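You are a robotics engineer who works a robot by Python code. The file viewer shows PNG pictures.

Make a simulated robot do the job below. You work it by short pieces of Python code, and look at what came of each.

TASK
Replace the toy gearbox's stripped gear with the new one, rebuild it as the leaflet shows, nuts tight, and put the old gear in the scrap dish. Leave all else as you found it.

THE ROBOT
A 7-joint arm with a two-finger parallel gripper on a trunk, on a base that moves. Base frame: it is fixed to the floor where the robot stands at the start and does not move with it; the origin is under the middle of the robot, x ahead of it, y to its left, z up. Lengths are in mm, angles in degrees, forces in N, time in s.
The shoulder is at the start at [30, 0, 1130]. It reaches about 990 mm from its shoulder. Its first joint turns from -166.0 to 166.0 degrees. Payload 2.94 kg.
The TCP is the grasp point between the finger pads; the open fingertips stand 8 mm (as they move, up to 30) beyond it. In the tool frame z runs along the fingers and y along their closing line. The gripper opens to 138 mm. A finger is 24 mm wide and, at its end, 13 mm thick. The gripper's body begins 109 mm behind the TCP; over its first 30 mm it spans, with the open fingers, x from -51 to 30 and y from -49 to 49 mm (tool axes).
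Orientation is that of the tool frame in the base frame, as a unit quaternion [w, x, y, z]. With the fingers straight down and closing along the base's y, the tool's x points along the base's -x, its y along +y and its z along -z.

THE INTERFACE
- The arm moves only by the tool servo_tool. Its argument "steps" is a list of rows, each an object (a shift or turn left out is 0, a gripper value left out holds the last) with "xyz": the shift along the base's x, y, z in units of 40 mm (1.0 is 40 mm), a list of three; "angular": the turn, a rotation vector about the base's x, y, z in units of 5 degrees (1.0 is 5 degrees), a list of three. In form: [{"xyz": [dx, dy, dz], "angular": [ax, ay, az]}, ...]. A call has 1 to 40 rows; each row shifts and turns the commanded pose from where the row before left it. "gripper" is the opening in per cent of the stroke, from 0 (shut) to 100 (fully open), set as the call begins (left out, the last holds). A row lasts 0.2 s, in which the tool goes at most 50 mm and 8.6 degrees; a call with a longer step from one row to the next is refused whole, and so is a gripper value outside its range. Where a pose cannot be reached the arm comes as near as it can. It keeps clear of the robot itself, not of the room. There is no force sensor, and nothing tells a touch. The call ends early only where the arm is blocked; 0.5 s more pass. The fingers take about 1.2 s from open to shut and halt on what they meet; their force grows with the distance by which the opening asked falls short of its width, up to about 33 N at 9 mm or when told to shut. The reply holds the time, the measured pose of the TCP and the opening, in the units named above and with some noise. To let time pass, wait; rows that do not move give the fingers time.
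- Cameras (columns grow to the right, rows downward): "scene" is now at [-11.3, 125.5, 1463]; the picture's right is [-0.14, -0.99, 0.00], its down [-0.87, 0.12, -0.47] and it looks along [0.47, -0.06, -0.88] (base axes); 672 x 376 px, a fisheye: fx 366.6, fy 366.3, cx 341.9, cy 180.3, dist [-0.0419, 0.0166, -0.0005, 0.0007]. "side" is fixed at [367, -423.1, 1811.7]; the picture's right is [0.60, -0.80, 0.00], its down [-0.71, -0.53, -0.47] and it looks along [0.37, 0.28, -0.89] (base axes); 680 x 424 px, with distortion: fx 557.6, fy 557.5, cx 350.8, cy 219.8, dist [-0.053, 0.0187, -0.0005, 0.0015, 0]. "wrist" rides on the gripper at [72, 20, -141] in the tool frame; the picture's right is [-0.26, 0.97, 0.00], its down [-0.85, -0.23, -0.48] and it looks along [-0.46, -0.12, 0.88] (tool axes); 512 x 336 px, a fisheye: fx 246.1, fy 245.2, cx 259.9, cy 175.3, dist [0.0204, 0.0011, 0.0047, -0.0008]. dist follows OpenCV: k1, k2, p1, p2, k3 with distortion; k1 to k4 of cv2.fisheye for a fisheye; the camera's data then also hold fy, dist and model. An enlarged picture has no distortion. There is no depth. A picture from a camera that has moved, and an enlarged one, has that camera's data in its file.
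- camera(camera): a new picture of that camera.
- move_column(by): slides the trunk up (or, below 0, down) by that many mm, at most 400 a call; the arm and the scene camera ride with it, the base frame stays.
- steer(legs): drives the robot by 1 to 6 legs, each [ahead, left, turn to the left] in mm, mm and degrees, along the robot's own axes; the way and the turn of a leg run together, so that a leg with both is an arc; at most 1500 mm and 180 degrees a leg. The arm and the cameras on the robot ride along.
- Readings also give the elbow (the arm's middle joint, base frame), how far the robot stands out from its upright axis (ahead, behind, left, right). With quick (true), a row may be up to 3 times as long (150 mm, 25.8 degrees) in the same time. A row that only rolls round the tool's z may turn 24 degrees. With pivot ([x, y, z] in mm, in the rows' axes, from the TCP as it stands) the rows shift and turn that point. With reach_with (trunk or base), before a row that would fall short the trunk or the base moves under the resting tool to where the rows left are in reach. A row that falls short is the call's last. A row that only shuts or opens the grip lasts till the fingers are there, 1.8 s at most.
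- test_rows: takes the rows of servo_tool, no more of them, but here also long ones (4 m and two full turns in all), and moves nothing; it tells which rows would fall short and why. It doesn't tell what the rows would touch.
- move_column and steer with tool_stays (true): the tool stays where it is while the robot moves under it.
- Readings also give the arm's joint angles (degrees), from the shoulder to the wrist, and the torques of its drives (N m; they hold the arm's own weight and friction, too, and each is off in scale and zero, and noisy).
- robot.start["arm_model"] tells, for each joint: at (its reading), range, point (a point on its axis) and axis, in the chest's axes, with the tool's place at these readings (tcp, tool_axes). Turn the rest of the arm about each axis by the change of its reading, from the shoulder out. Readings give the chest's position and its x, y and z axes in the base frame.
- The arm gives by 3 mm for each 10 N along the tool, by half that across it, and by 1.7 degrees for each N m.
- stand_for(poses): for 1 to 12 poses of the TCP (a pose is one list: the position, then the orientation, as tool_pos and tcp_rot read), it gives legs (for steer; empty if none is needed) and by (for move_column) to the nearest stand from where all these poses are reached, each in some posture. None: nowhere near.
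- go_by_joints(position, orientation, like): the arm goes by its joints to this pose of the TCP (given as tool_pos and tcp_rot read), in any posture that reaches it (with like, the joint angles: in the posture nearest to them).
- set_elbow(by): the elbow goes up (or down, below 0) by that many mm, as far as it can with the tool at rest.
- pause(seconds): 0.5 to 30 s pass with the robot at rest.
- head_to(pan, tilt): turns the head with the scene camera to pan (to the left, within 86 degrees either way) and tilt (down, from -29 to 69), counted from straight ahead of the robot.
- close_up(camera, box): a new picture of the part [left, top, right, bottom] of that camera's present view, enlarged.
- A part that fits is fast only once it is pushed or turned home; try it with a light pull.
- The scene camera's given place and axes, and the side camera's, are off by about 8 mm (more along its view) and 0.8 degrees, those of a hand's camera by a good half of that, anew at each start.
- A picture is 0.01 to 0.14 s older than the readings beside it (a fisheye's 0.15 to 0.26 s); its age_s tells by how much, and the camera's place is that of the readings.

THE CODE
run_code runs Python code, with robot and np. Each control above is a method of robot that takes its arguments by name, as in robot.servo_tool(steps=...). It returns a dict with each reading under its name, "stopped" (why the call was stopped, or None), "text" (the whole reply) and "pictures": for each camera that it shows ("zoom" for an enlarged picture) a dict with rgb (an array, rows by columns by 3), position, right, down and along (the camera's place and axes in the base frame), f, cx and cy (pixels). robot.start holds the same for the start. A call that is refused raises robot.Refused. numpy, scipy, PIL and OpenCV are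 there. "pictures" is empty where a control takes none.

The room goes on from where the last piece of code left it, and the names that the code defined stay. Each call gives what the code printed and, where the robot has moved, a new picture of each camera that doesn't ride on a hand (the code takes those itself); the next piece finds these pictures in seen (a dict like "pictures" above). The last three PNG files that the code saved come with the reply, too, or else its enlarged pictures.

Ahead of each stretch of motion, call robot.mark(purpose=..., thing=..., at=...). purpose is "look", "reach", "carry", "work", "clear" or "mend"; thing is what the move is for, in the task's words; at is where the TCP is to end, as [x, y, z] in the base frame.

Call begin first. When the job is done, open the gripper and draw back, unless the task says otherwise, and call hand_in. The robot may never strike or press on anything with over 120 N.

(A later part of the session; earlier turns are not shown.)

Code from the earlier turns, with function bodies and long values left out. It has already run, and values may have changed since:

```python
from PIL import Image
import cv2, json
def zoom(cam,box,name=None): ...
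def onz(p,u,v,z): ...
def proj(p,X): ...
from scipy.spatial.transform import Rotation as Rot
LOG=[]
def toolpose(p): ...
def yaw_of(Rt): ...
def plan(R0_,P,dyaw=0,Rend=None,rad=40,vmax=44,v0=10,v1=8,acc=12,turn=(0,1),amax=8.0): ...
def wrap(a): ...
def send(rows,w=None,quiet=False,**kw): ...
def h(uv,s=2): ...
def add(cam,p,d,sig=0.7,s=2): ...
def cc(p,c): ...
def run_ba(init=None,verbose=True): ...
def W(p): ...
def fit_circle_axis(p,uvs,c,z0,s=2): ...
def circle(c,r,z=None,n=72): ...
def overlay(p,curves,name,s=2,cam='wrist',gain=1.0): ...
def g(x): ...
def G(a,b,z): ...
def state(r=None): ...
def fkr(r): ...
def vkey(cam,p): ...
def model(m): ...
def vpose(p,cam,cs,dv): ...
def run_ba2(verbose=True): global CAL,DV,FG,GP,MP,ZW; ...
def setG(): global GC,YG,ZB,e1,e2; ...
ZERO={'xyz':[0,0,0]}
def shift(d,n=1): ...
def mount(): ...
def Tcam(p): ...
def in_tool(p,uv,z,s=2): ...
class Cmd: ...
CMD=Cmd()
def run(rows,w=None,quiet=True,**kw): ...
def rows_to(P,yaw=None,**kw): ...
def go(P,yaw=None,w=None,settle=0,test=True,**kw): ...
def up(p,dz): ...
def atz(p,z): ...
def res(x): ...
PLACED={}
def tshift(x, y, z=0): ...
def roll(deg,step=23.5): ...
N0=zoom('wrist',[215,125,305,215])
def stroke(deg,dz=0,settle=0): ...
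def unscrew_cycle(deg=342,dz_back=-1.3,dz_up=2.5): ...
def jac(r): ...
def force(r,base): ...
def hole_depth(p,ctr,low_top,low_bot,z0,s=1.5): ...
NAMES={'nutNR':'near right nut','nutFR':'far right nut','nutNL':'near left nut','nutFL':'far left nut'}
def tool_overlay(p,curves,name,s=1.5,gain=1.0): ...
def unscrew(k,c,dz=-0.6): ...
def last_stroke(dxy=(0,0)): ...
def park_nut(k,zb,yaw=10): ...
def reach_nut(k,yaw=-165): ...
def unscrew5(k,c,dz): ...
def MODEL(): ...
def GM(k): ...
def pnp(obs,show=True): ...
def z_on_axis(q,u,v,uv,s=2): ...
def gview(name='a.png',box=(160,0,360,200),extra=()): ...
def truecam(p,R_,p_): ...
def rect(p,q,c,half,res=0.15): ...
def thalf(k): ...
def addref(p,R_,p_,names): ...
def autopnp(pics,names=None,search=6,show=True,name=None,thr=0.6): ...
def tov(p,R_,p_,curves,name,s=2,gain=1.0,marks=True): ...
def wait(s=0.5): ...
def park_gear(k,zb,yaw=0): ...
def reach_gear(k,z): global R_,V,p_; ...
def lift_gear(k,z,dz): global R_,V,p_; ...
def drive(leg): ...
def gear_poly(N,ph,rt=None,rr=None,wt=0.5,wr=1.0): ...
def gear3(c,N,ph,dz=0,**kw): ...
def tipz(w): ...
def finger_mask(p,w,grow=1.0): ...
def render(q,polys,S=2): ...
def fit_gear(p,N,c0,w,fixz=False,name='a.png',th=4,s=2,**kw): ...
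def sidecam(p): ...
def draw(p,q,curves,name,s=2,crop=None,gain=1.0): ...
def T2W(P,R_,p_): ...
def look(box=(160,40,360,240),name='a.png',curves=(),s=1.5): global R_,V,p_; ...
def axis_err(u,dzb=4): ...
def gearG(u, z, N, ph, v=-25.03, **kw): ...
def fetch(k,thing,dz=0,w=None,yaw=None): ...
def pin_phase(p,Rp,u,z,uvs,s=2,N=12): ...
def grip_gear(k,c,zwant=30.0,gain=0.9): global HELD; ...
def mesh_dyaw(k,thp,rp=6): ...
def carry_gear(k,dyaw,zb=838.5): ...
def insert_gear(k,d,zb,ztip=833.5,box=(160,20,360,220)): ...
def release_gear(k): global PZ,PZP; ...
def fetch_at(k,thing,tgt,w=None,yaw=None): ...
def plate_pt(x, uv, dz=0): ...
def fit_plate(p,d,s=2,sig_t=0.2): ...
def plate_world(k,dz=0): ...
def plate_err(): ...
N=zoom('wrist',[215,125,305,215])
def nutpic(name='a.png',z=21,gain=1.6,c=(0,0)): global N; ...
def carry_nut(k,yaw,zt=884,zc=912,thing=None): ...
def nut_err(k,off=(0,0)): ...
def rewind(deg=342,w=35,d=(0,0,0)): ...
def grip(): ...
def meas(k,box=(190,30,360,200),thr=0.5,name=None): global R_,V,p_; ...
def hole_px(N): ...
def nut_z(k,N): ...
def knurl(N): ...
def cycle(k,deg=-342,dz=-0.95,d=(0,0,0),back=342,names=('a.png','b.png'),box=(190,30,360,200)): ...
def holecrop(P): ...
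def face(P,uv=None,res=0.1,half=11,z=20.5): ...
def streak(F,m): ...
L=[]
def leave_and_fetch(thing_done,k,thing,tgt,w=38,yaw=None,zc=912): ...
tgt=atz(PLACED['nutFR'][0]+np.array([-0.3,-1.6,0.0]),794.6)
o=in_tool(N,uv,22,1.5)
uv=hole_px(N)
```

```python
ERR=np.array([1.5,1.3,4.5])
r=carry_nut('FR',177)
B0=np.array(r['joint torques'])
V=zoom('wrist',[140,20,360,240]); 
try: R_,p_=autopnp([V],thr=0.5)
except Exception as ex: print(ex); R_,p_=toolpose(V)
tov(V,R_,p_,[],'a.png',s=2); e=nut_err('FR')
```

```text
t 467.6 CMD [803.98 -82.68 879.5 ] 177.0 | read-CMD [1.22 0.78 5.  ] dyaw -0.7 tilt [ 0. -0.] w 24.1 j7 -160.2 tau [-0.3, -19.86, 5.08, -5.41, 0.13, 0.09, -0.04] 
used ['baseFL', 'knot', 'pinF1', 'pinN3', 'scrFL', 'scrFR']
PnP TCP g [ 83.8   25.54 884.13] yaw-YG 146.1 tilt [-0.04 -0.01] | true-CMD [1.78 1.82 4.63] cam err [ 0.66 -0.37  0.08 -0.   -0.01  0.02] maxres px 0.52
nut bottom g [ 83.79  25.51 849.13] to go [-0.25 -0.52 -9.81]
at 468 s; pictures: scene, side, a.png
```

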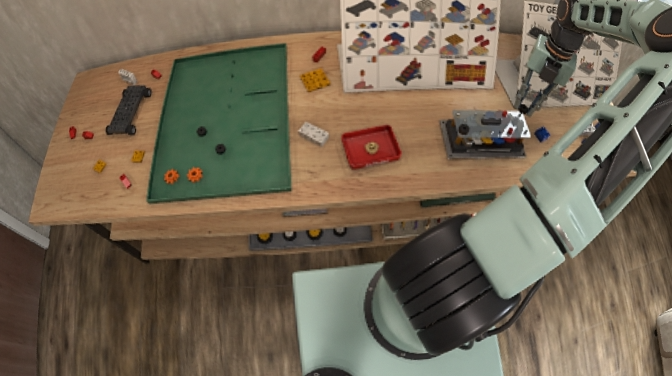

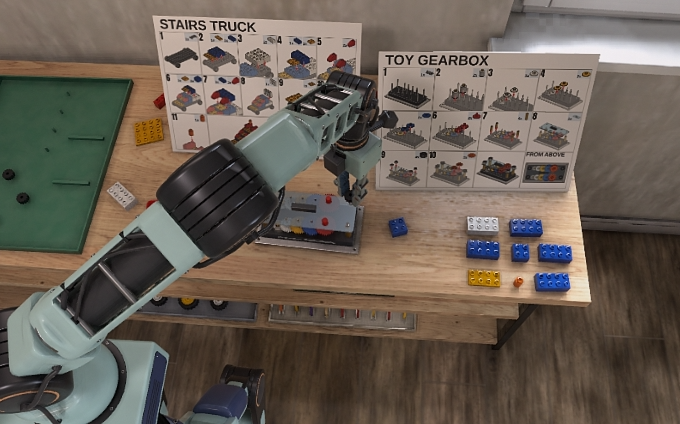

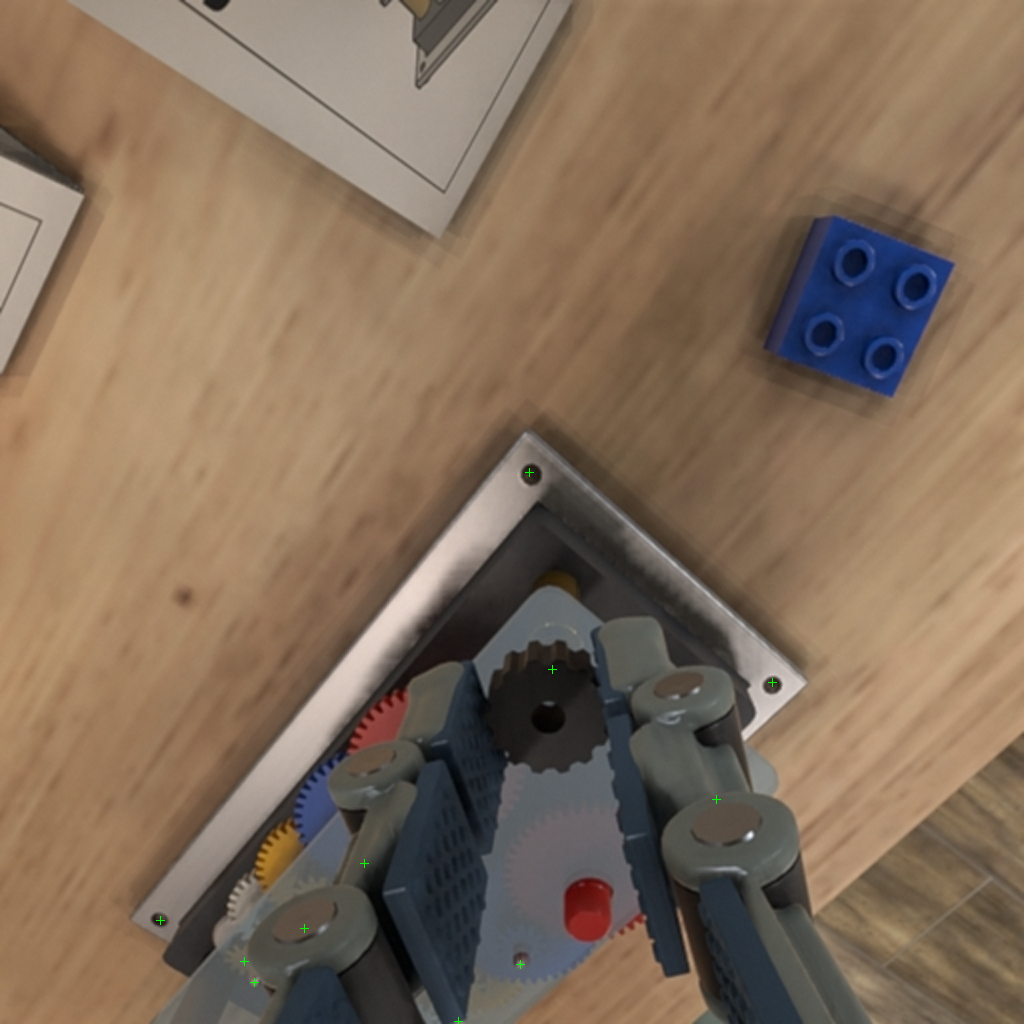

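```python
V2=zoom('wrist',[225,95,345,215]); tov(V2,R_,p_,[circle(GM('sprN'),6,842.3)],'a.png',s=2)
V3=zoom('wrist',[215,170,315,270]); tov(V3,R_,p_,[circle(GM('sprN'),6,842.3)],'b.png',s=2)
```

```text
at 468 s; pictures: a.png, b.png
```

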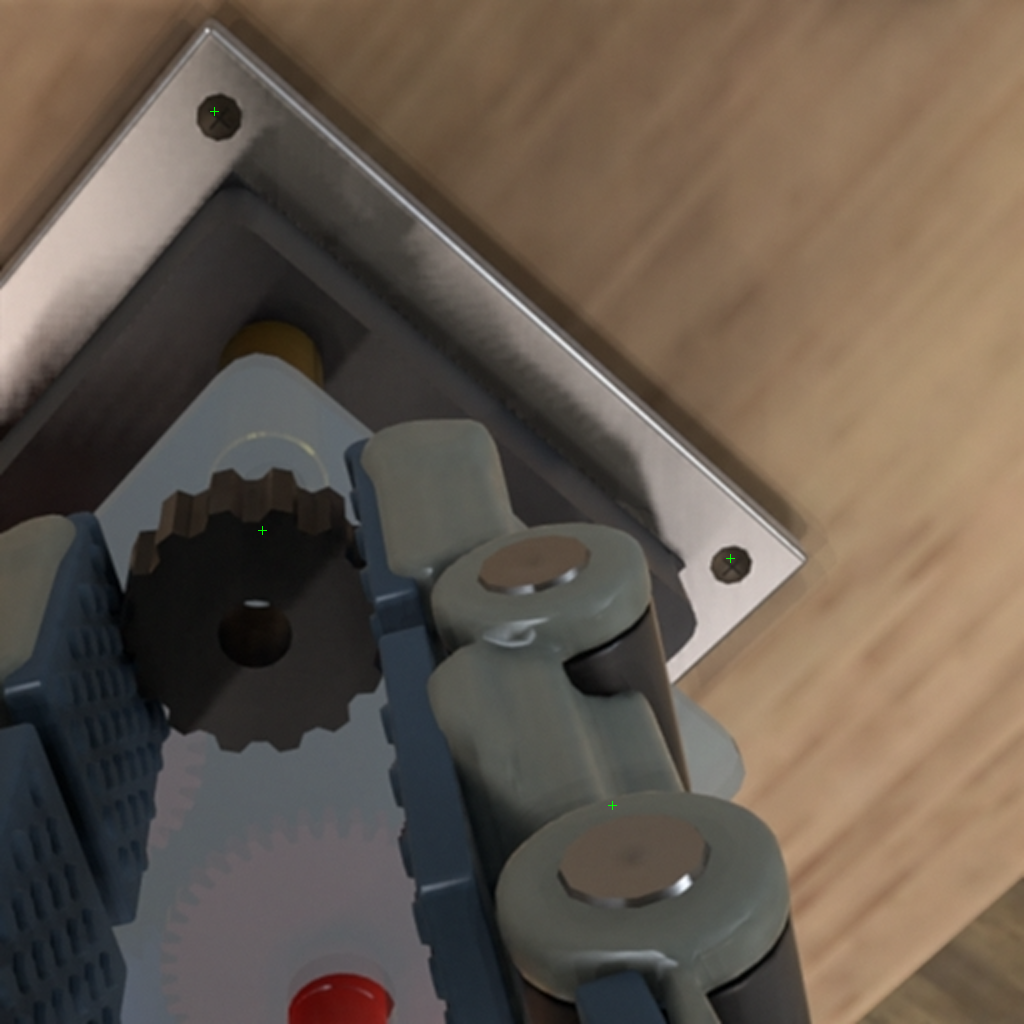

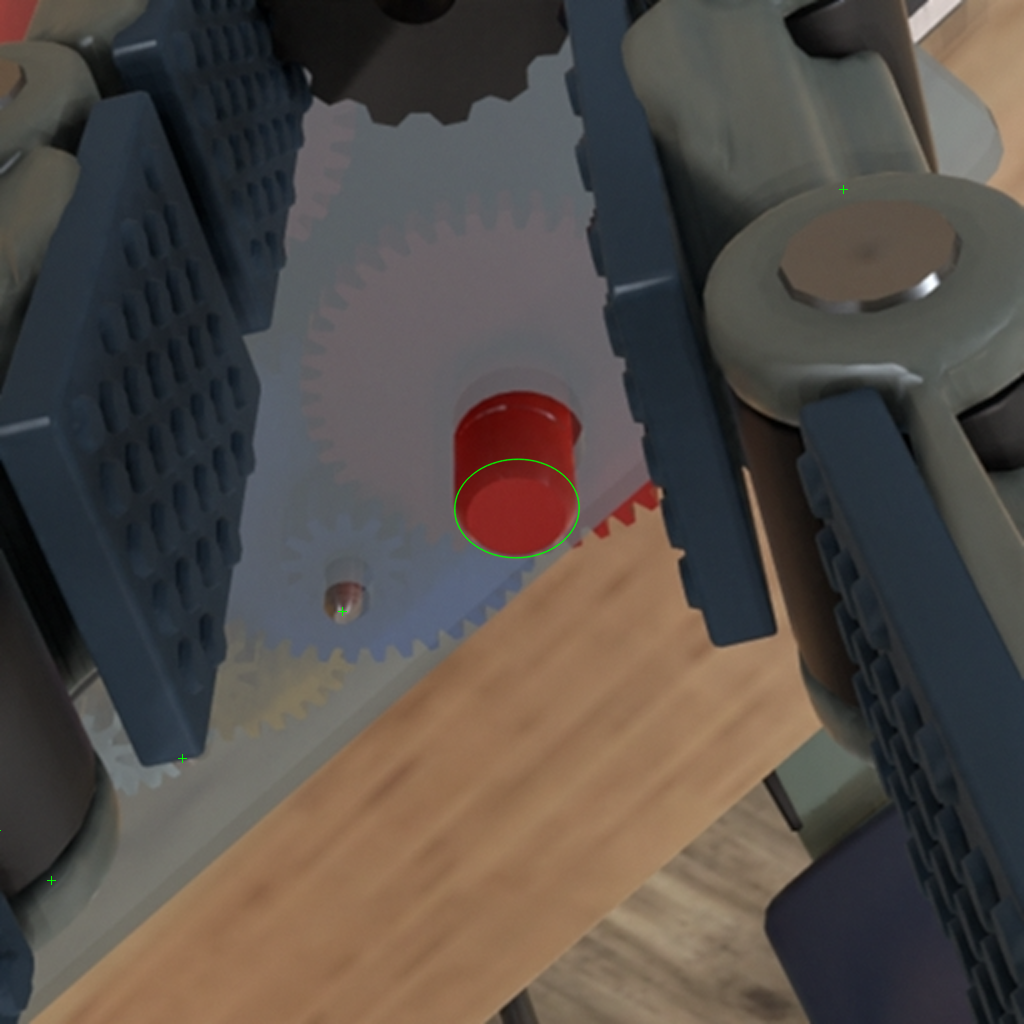

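```python
R_,p_=pnp([(V2,{'scrFR':(219,117),'scrNR':(731,564.5),'baseFR':(210,23),'baseNR':(806,558)},2),(V3,{'pinN3':(343,615)},2),(V,{'scrFL':(160,919.5),'knot':(184,596)},2)])
e=nut_err('FR')
q=truecam(V3,R_,p_); print('shaft',g(onz(q,*h((515,516),2),842.3)))
tov(V2,R_,p_,[circle(GM('studFR'),7,826.2),circle(GM('studFR'),6.5,826.2)],'a.png',s=2)
```

```text
PnP TCP g [ 83.71  26.25 883.98] yaw-YG 146.39 tilt [-0.07 -0.05] | true-CMD [2.35 2.26 4.48] cam err [ 1.24  0.07 -0.08 -0.04  0.02  0.31] maxres px 2.38
nut bottom g [ 83.71  26.21 848.98] to go [-0.81 -0.94 -9.66]
shaft [ 38.6  -24.98 842.3 ]
at 468 s; pictures: a.png
```

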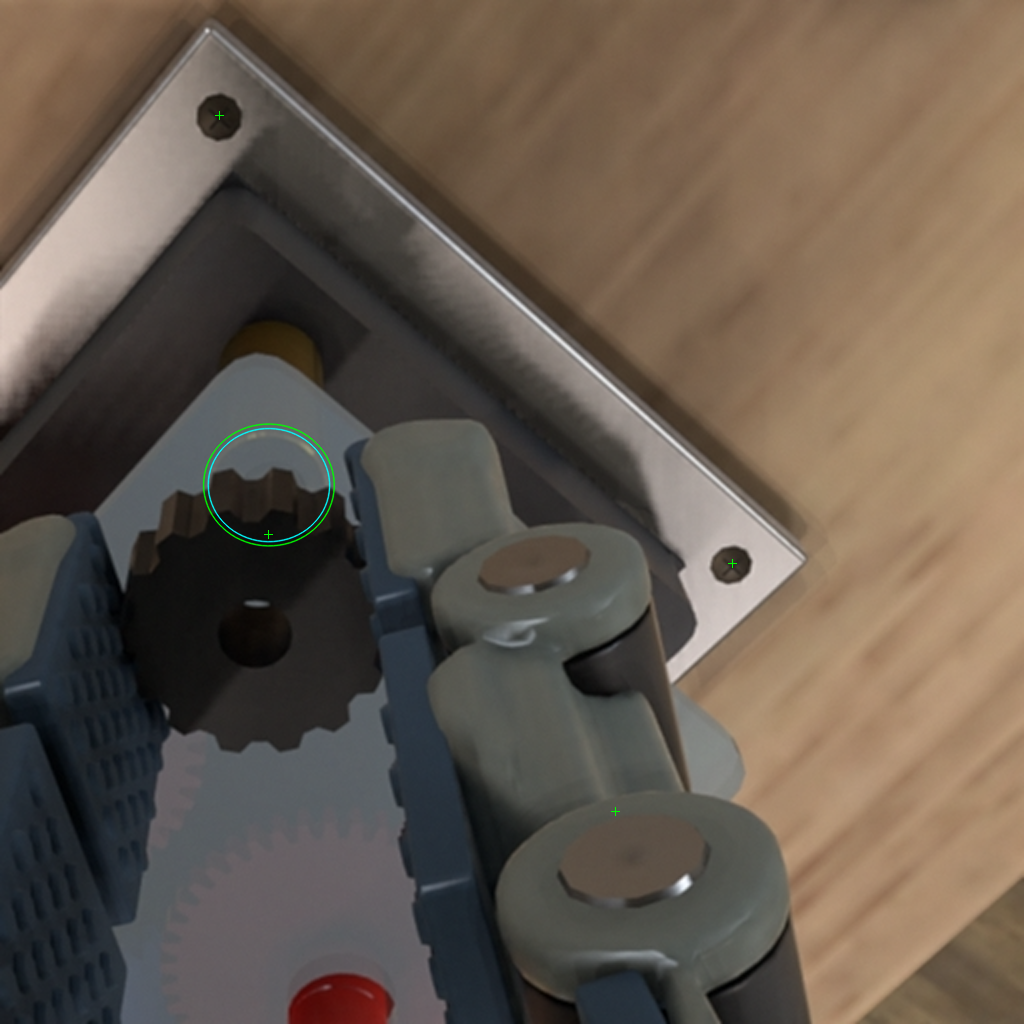

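```python
addref(V2,R_,p_,['scrFR','scrNR','baseFR','baseNR']); addref(V3,R_,p_,['pinN3']); addref(V,R_,p_,['scrFL','baseFL','knot'])
r=run(shift([-0.85,-0.8,-6.6],2)+shift([0,0,-7.5],3)+[ZERO]*3)
print(force(r,B0).round(1))
BOXFR=(150,90,350,290)
meas('FR',BOXFR,name='a.png'); e=nut_err('FR')
nutpic('b.png'); print(hole_px(N))
```

```text
t 469.3 CMD [803.13 -83.48 865.4 ] 177.0 | read-CMD [2.57 2.28 5.2 ] dyaw -0.8 tilt [0.12 0.23] w 24.1 j7 -159.9 tau [-0.04, -17.98, 4.61, -3.2, 0.45, 0.96, -0.09] 
[-3.6  0.4 -1.9  0.  -0.   0. ]
  true TCP g [ 84.31  25.11 870.83] true-CMD [2.52 1.97 5.43] tilt [0.21 0.19] yaw err -0.4
nut bottom g [ 84.27  25.28 835.84] to go [-0.3   0.02  3.48]
(np.float64(346.0), np.float64(371.5))
at 469 s; pictures: scene, side, a.png, b.png
```

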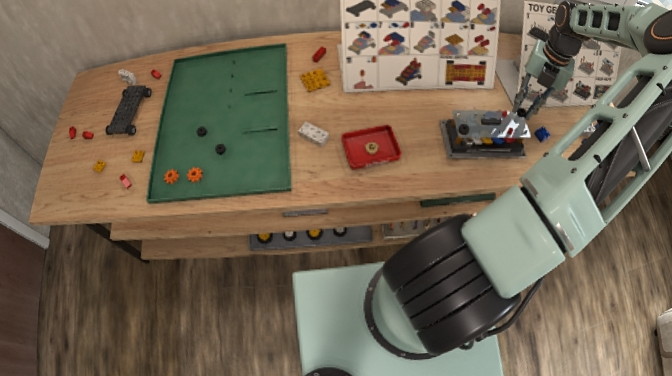

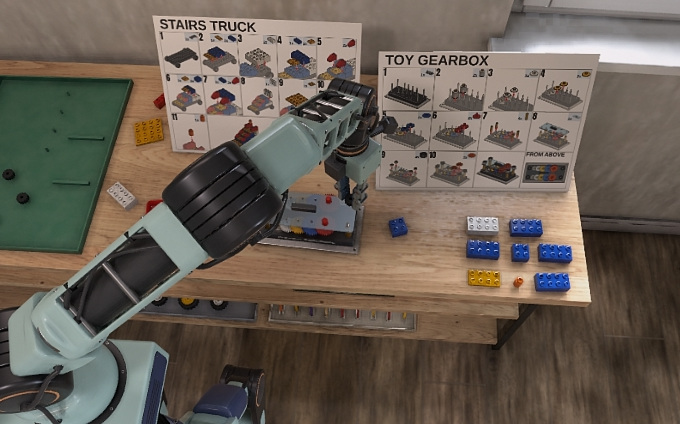

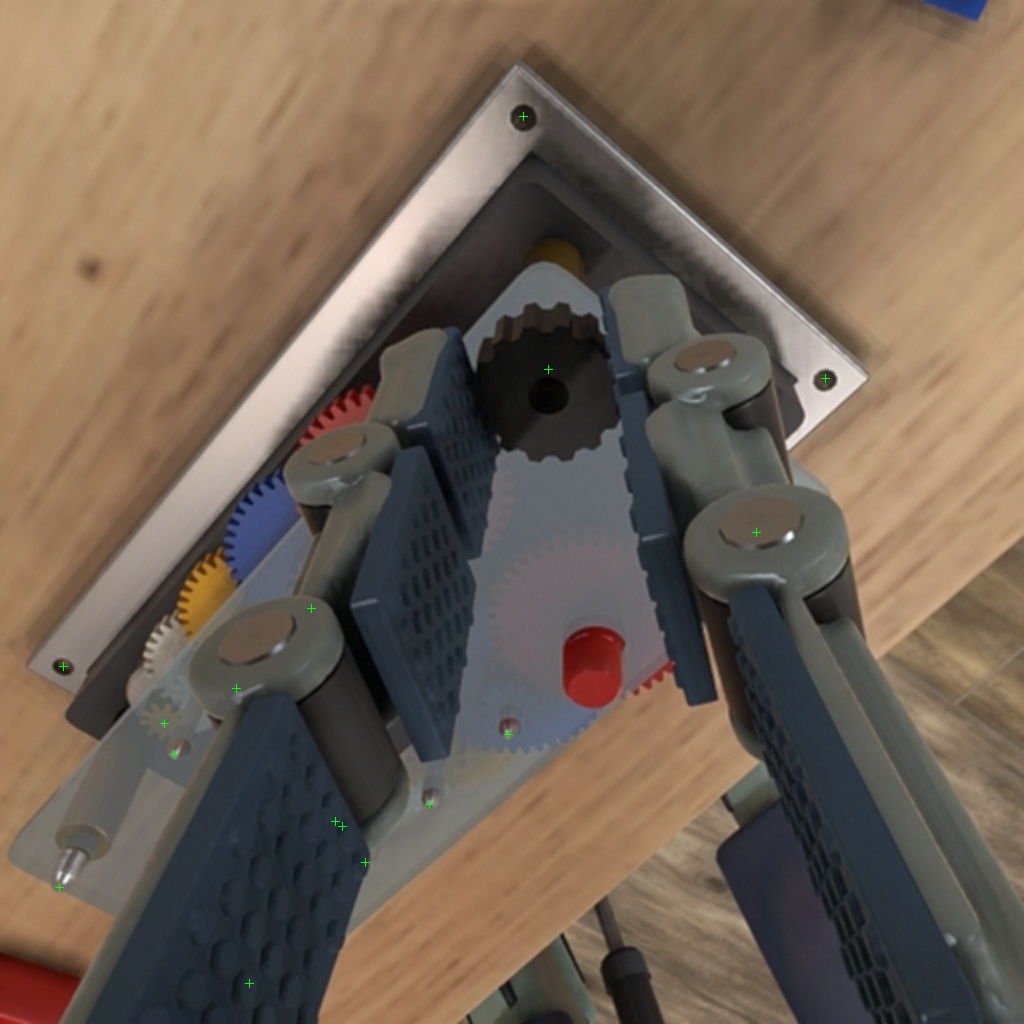

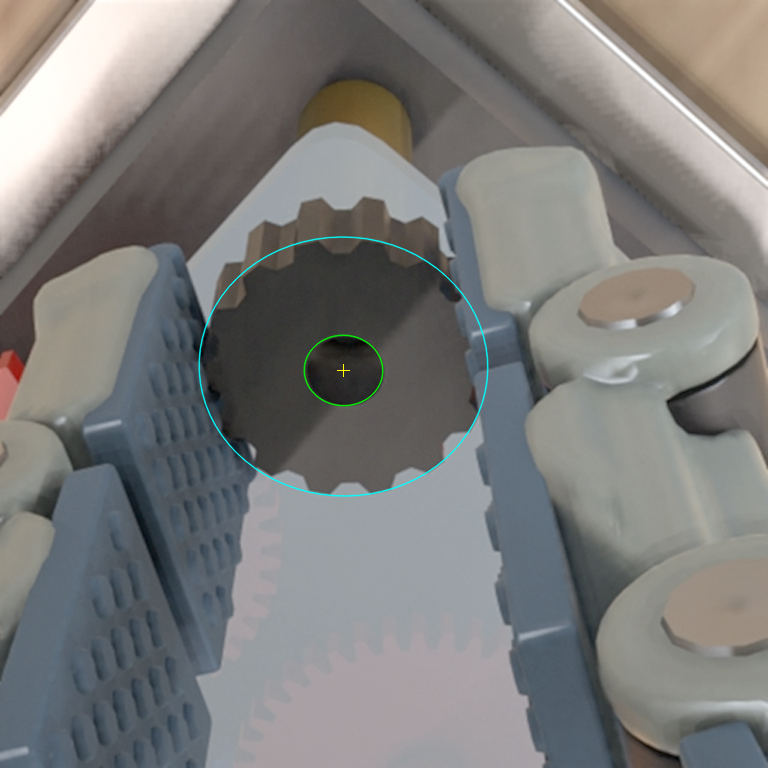

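```python
def first_turn(k,box,d=(0,0),press=-1.5):
    robot.mark(purpose='work',thing=NAMES['nut'+k],at=list(map(float,up(CMD.p,-5.5))))
    rows=shift([d[0],d[1],press])+stroke(-342,dz=-0.8,settle=3)
    tx=robot.test_rows(steps=rows)['text']; assert 'every row is in reach' in tx,tx
    r=run(rows); meas(k,box); nutpic('a.png'); nut_z(k,N); knurl(N); return r
def regrip(k,box,back=342):
    run([ZERO]*2+stroke(back,0,settle=2),w=35); meas(k,box); nutpic('a.png',z=20.5); nut_z(k,N); knurl(N)
    e=GM('stud'+k)-p_; e[2]=0; n=np.linalg.norm(e)
    d=0.7*e if 0.5<n<2.0 else np.zeros(3)
    run(shift(d)+[ZERO]*2,w=10)
def turn(k,box,deg=-342,dz=-0.95):
    r=run(stroke(deg,dz=dz,settle=3)); meas(k,box); nutpic('b.png',z=20.5); nut_z(k,N); knurl(N); return r
r=first_turn('FR',BOXFR,d=(0.5,0),press=-1.2)
regrip('FR',BOXFR); r=turn('FR',BOXFR)
```

```text
t 473.4 CMD [803.63 -83.48 863.4 ] -165.0 | read-CMD [-0.23  3.28  6.5 ] dyaw -0.2 tilt [0.33 0.16] w 24.1 j7 130.6 tau [-0.13, -17.44, -4.23, -3.85, -0.09, 0.1, -0.03] 
  true TCP g [ 84.24  25.18 869.65] true-CMD [2.04 2.06 6.25] tilt [0.3  0.23] yaw err 0.06
  hole px (np.float64(344.0), np.float64(367.5)) nut top z 847.5 miss 0.02 z_tool 22.15
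  knurl phase -8.7 amp 9.8
t 477.8 CMD [803.63 -83.48 863.4 ] 177.0 | read-CMD [1.77 1.78 3.1 ] dyaw -0.2 tilt [-0.11  0.  ] w 35.2 j7 -159.6 tau [-0.56, -19.91, 4.58, -5.04, 0.13, 0.03, -0.05] 
  true TCP g [ 84.69  24.45 868.28] true-CMD [1.64 1.3  4.88] tilt [-0.05 -0.08] yaw err 0.09
  hole px (np.float64(336.5), np.float64(378.5)) nut top z 848.75 miss 0.31 z_tool 19.53
  knurl phase -1.0 amp 33.3
t 479.0 CMD [803.78 -82.92 863.4 ] 177.0 | read-CMD [1.52 1.32 3.2 ] dyaw -0.9 tilt [-0.23 -0.11] w 24.3 j7 -159.0 tau [-1.79, -19.94, 6.16, -4.98, 0.44, -0.51, 0.07] 
t 482.9 CMD [803.78 -82.92 862.45] -165.0 | read-CMD [0.22 1.32 4.15] dyaw -0.8 tilt [-0.23 -0.03] w 24.3 j7 131.4 tau [0.71, -20.73, -4.87, -5.6, 0.04, 0.23, -0.12] 
  true TCP g [ 84.31  25.22 866.79] true-CMD [1.96 1.46 4.34] tilt [-0.19  0.13] yaw err -0.56
  hole px (np.float64(343.0), np.float64(378.5)) nut top z 847.0 miss 0.04 z_tool 19.79
  knurl phase -2.2 amp 6.1
at 483 s; pictures: scene, side, a.png, b.png
```

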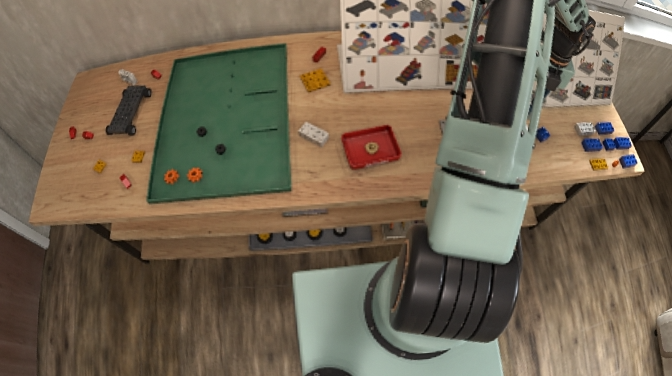

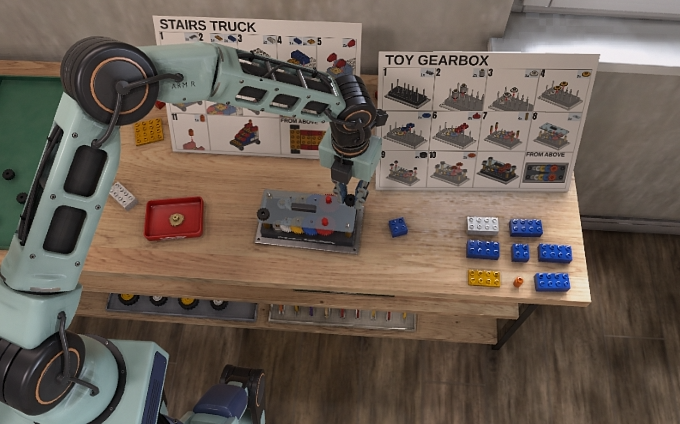

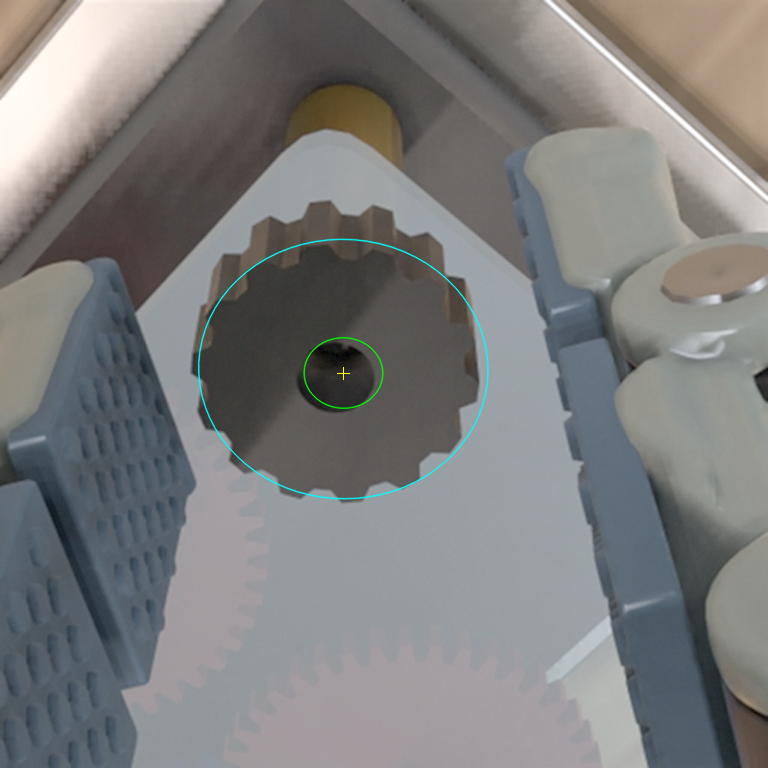

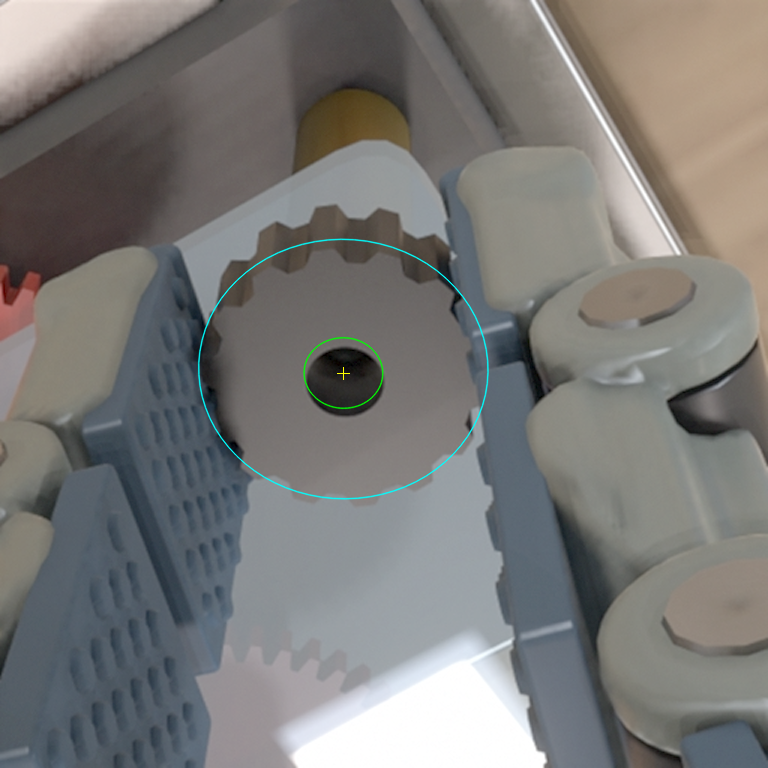

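```python
def strip(P):
    uv=hole_px(P); c=in_tool(P,uv,20.5,1.5); q=Tcam(P); im=np.ascontiguousarray(P['rgb']).astype(np.float32); out=[]
    for a0 in (195,15):
        a=np.radians(np.arange(a0-45,a0+45,0.125)); rr=np.arange(10,14,0.04)
        A,Rr=np.meshgrid(a,rr); X=np.stack([c[0]+Rr*np.cos(A),c[1]+Rr*np.sin(A),np.full(A.shape,20.5)],-1)
        u=proj(q,X.reshape(-1,3)).reshape(A.shape+(2,)).astype(np.float32); s=cv2.remap(im,u[...,0],u[...,1],cv2.INTER_CUBIC)
        s=(255*np.clip(s/np.percentile(s,98),0,1)**0.7).astype(np.uint8); s[::2,::180]=(0,255,0); out.append(s)
    return np.hstack(out)
def last_turn(k,box,first=-300,steps=3):
    global NS
    r=run(stroke(first,dz=-0.5,settle=2)); nutpic('b.png',z=20.5); NS=[N]; knurl(N)
    for i in range(steps):
        r=run(roll(-14,14)+[ZERO]*2); nutpic('b.png',z=20.5); NS.append(N); knurl(N)
    meas(k,box); nut_z(k,N)
    Image.fromarray(np.vstack([strip(P) for P in NS])).save('a.png')
    Image.fromarray(np.hstack([holecrop(P) for P in (NS[0],NS[-1],N0)])).save('c.png')
for i in range(2):
    regrip('FR',BOXFR); r=turn('FR',BOXFR)
regrip('FR',BOXFR); last_turn('FR',BOXFR)
```

```text
t 487.3 CMD [803.78 -82.92 862.45] 177.0 | read-CMD [0.42 2.52 3.65] dyaw -0.3 tilt [ 0. -0.] w 34.9 j7 -159.8 tau [-0.51, -20.35, 4.75, -5.31, 0.11, 0.09, -0.04] 
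  true TCP g [ 83.51  25.26 867.78] true-CMD [1.59 2.17 5.33] tilt [ 0.05 -0.09] yaw err -0.02
  hole px (np.float64(348.5), np.float64(374.0)) nut top z 848.05 miss 0.05 z_tool 19.73
  knurl phase 3.8 amp 26.6
t 488.5 CMD [803.86 -83.36 862.45] 177.0 | read-CMD [1.94 2.16 3.85] dyaw -0.7 tilt [ 0.11 -0.  ] w 24.3 j7 -159.5 tau [-0.64, -19.83, 5.46, -4.57, 0.37, 0.21, -0.05] 
t 492.4 CMD [803.86 -83.36 861.5 ] -165.0 | read-CMD [-0.56  1.76  5.  ] dyaw -0.3 tilt [0.2  0.26] w 24.3 j7 131.2 tau [-0.55, -20.6, -3.75, -4.97, 0.25, 0.12, -0.09] 
  true TCP g [ 84.4   25.09 866.66] true-CMD [1.82 1.76 5.16] tilt [0.21 0.31] yaw err -0.24
  hole px (np.float64(343.5), np.float64(375.5)) nut top z 846.1 miss 0.15 z_tool 20.56
  knurl phase 3.4 amp 6.5
t 496.8 CMD [803.86 -83.36 861.5 ] 177.0 | read-CMD [0.34 1.16 3.1 ] dyaw -0.3 tilt [ 0.11 -0.12] w 35.1 j7 -159.5 tau [0.08, -20.76, 4.87, -4.74, 0.1, -0.02, 0.02] 
  true TCP g [ 85.05  26.34 866.23] true-CMD [3.23 1.83 4.73] tilt [ 0.12 -0.2 ] yaw err 0.02
  hole px (np.float64(349.0), np.float64(398.0)) nut top z 847.3 miss 0.22 z_tool 18.93
  knurl phase 10.0 amp 29.6
t 497.5 CMD [802.74 -83.26 861.5 ] 177.0 | read-CMD [1.66 2.06 3.4 ] dyaw -0.3 tilt [ 0.11 -0.23] w 24.3 j7 -159.3 tau [-0.24, -19.85, 5.22, -5.43, 0.2, 0.04, -0.09] 
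t 501.8 CMD [802.74 -83.26 860.55] -165.0 | read-CMD [2.16 1.16 3.75] dyaw -0.4 tilt [ 0.24 -0.08] w 24.3 j7 131.0 tau [-0.07, -21.94, -4.58, -6.19, 0.3, 0.25, -0.1] 
  true TCP g [ 83.98  24.42 864.16] true-CMD [2.15 1.68 3.61] tilt [0.13 0.  ] yaw err -0.32
  hole px (np.float64(341.5), np.float64(375.5)) nut top z 845.25 miss 0.1 z_tool 18.91
  knurl phase 9.7 amp 4.8
t 506.8 CMD [802.74 -83.26 860.55] 177.0 | read-CMD [0.26 2.56 5.25] dyaw -0.6 tilt [ 0.22 -0.24] w 34.3 j7 -159.3 tau [-0.46, -19.78, 4.76, -5.19, -0.08, -0.07, -0.04] 
  true TCP g [ 83.93  24.85 867.2 ] true-CMD [2.5  1.93 6.65] tilt [ 0.12 -0.24] yaw err -0.15
  hole px (np.float64(343.0), np.float64(368.5)) nut top z 846.2 miss 0.09 z_tool 21.0
  knurl phase -5.7 amp 30.4
t 508.0 CMD [802.74 -83.26 860.55] 177.0 | read-CMD [0.36 2.66 5.25] dyaw -0.6 tilt [ 0.22 -0.24] w 24.4 j7 -159.3 tau [-0.36, -20.68, 4.85, -4.68, -0.02, 0.02, -0.05] 
t 511.4 CMD [802.74 -83.26 860.05] -123.0 | read-CMD [1.46 0.76 5.65] dyaw -0.1 tilt [0.1  0.05] w 24.4 j7 94.2 tau [0.52, -20.12, -4.01, -4.03, 0.02, 0.74, 0.27] 
  knurl phase 6.6 amp 33.5
t 512.1 CMD [802.74 -83.26 860.05] -137.0 | read-CMD [0.46 1.26 5.65] dyaw -0.4 tilt [ 0.19 -0.17] w 24.4 j7 106.4 tau [-1.34, -19.71, -3.14, -5.47, 0.32, 0.52, 0.13] 
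  knurl phase -5.6 amp 25.0
t 512.8 CMD [802.74 -83.26 860.05] -151.0 | read-CMD [0.86 1.66 5.65] dyaw -0.2 tilt [0.22 0.06] w 24.4 j7 118.3 tau [-0.67, -19.42, -4.23, -4.74, 0.17, 0.25, 0.17] 
  knurl phase 2.8 amp 14.8
t 513.5 CMD [802.74 -83.26 860.05] -165.0 | read-CMD [0.76 1.66 5.65] dyaw -0.1 tilt [0.21 0.14] w 24.4 j7 130.3 tau [0.6, -19.77, -4.52, -4.95, 0.15, 0.1, 0.23] 
  knurl phase -8.9 amp 8.8
  true TCP g [ 83.9   23.63 864.83] true-CMD [1.43 1.35 4.78] tilt [0.24 0.12] yaw err 0.58
  hole px (np.float64(338.5), np.float64(370.0)) nut top z 846.3 miss 0.14 z_tool 18.53
at 514 s; pictures: scene, side, b.png, a.png, c.png
```

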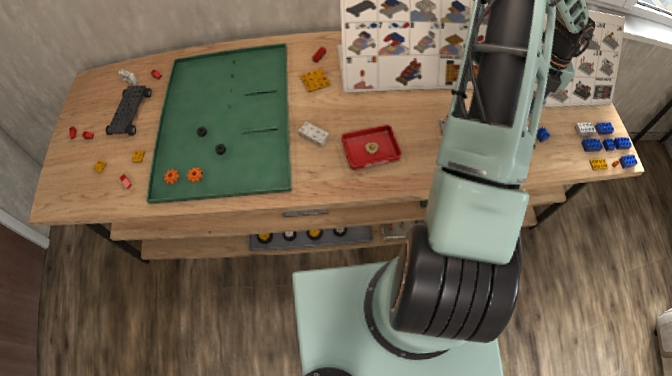

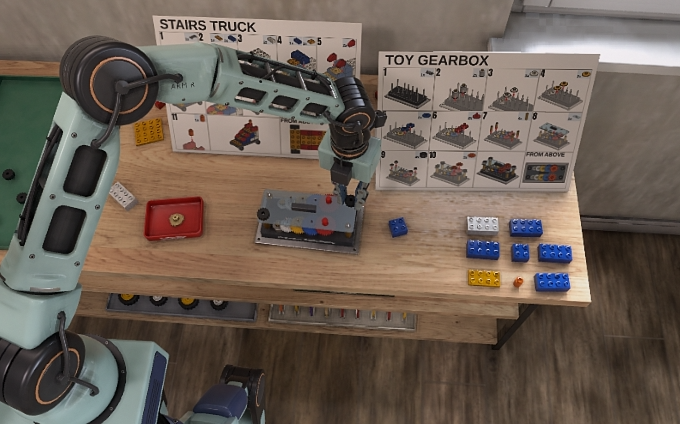

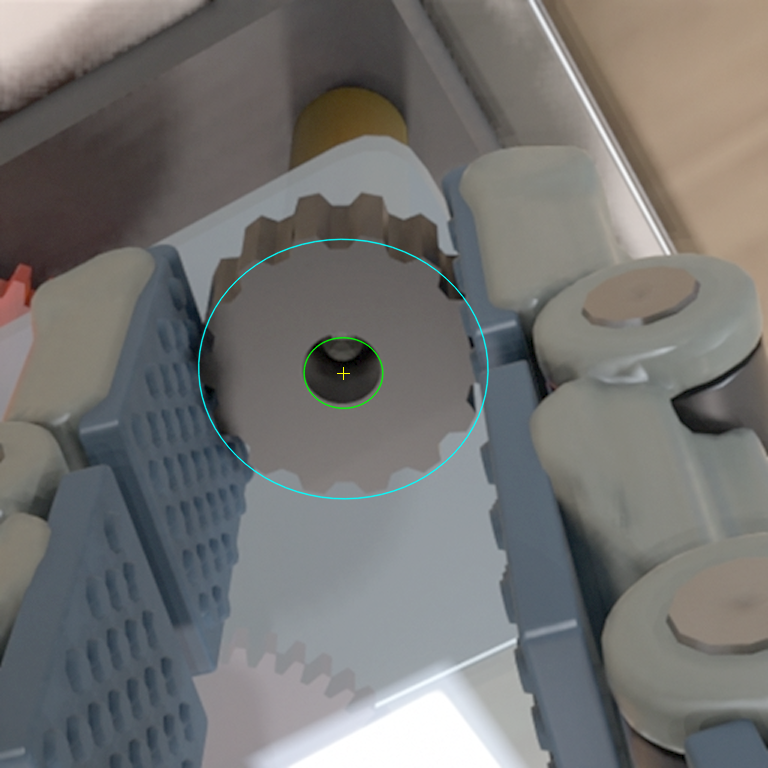

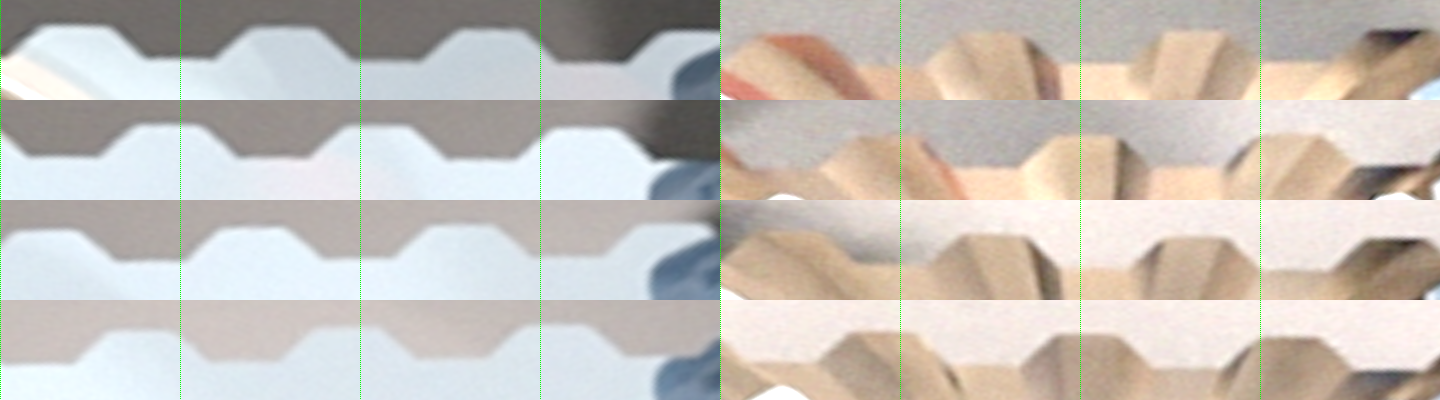

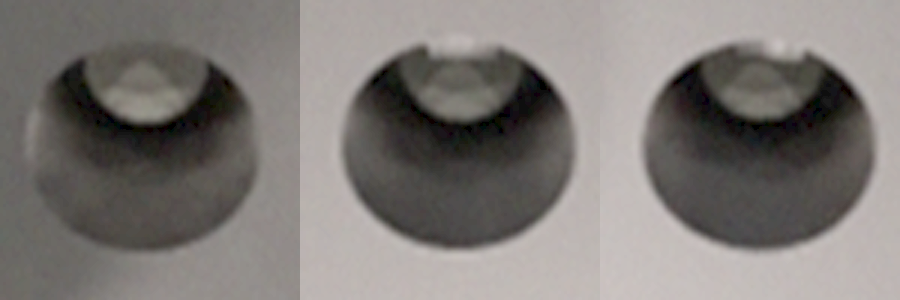

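```python
tgt=atz(PLACED['nutFL'][0]+np.array([-0.6,-1.7,0.0]),793.9)
r=leave_and_fetch('far right nut','nutFL','far left nut',tgt,w=37)
nutpic('a.png'); uv=hole_px(N); print(uv,in_tool(N,uv,21,1.5))
S=zoom('side',[250,170,370,270],'b.png')
```

```text
t 514.3 CMD [802.74 -83.26 860.05] -165.0 | read-CMD [0.76 1.66 5.65] dyaw -0.5 tilt [0.1  0.13] w 37.5 j7 130.8 tau [-0.47, -20.04, -4.76, -4.98, 0.01, 0.04, -0.03] 
t 521.2 CMD [429.35 599.45 793.9 ] 20.0 | read-CMD [-0.75  1.75  4.6 ] dyaw -0.5 tilt [ 0.02 -0.11] w 37.5 j7 57.0 tau [-0.37, -23.99, 0.33, -5.89, 0.04, 0.01, -0.01] 
(np.float64(350.0), np.float64(375.5)) [-0.65  0.45 21.  ]
at 521 s; pictures: scene, side, a.png, b.png
```

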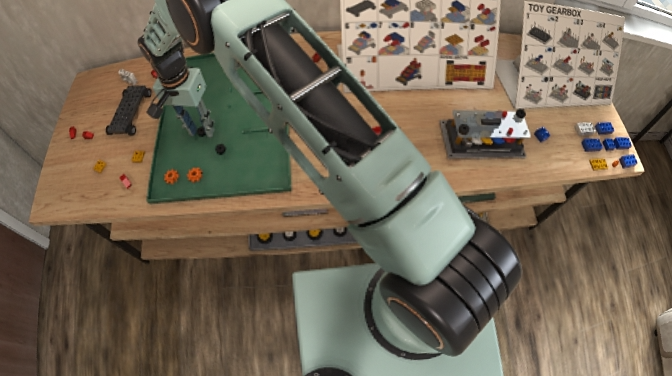

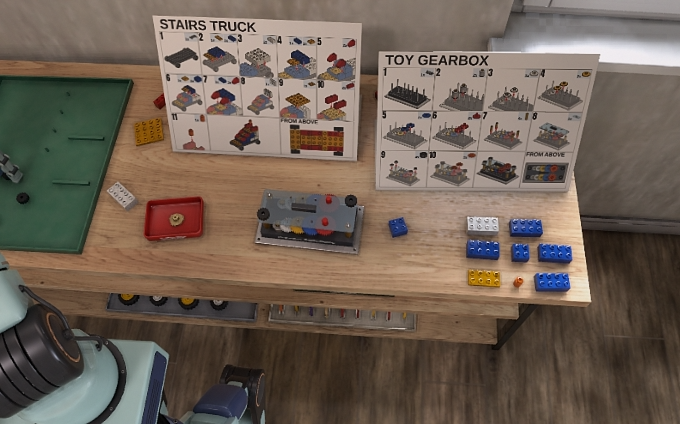

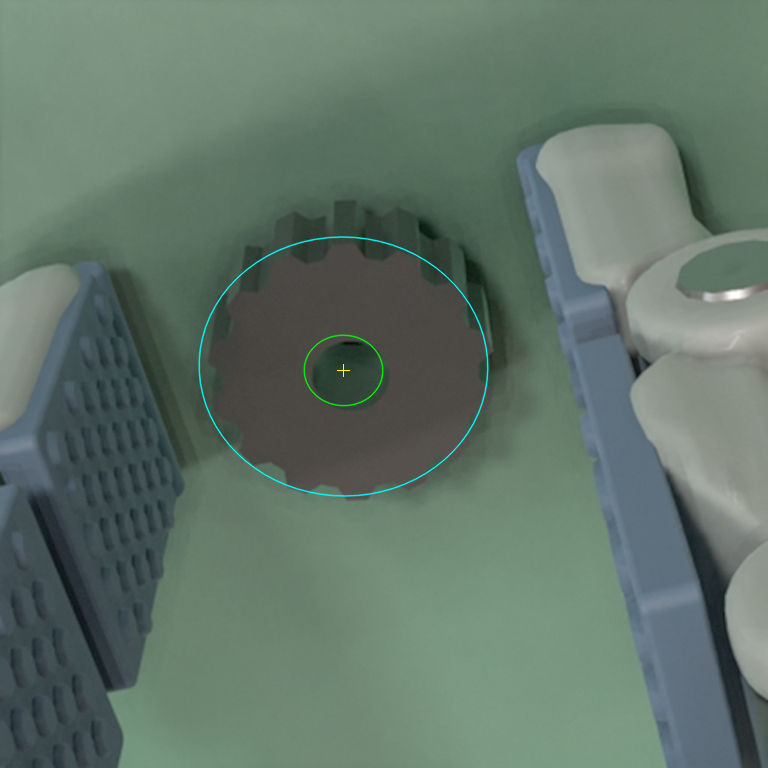

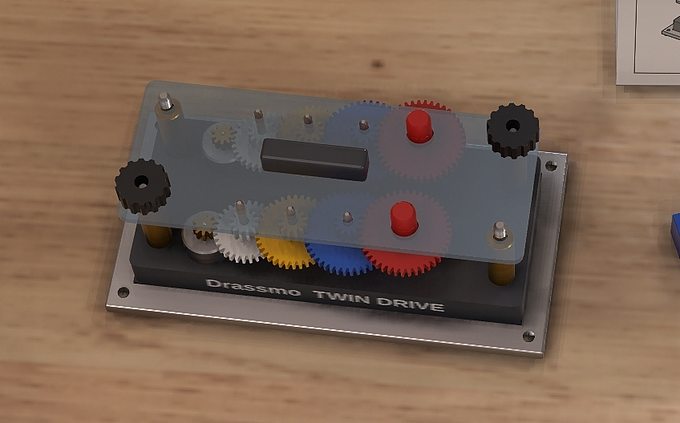

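```python
r=run(shift(tshift(-0.45,0.3,0))+[ZERO]*3,w=10)
nutpic('a.png'); uv=hole_px(N); off=in_tool(N,uv,20.8,1.5); print(uv,off)
assert 23.5<r['gripper_width']<25.2
ERR=np.array([1.6,1.5,4.6])
r=carry_nut('FL',190)
B0=np.array(r['joint torques'])
BOXFL=(170,70,390,290)
V=zoom('wrist',list(BOXFL)); 
try: R_,p_=autopnp([V],thr=0.5)
except Exception as ex: print(ex); R_,p_=toolpose(V)
tov(V,R_,p_,[circle(GM('studFL'),6.3,826.2)],'b.png',s=2); e=nut_err('FL',off[:2])
```

```text
t 522.6 CMD [429.67 599.89 793.9 ] 20.0 | read-CMD [-0.57  1.01  4.4 ] dyaw -0.5 tilt [ 0.02 -0.11] w 24.3 j7 57.0 tau [-0.19, -23.47, 0.19, -5.95, 0.01, 0.09, -0.02] 
(np.float64(346.0), np.float64(376.0)) [-0.51  0.13 20.8 ]
t 528.7 CMD [719.06  62.39 879.4 ] 190.0 | read-CMD [0.84 1.81 3.6 ] dyaw -0.5 tilt [ 0.12 -0.1 ] w 24.3 j7 -151.0 tau [-0.26, -16.65, 4.21, -4.3, 0.04, 0.08, -0.02] 
used ['baseFL', 'motF', 'pinF1', 'pinF2', 'pinF3', 'pinN1', 'pinN2', 'pinN3', 'scrFL']
PnP TCP g [-84.7   24.95 882.36] yaw-YG 159.42 tilt [ 0.06 -0.05] | true-CMD [1.23 1.97 2.96] cam err [-0.12  0.35  0.48  0.01  0.03  0.2 ] maxres px 0.51
nut bottom g [-84.72  24.45 847.36] to go [ 0.81 -0.23 -8.04]
at 529 s; pictures: scene, side, a.png, b.png
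```

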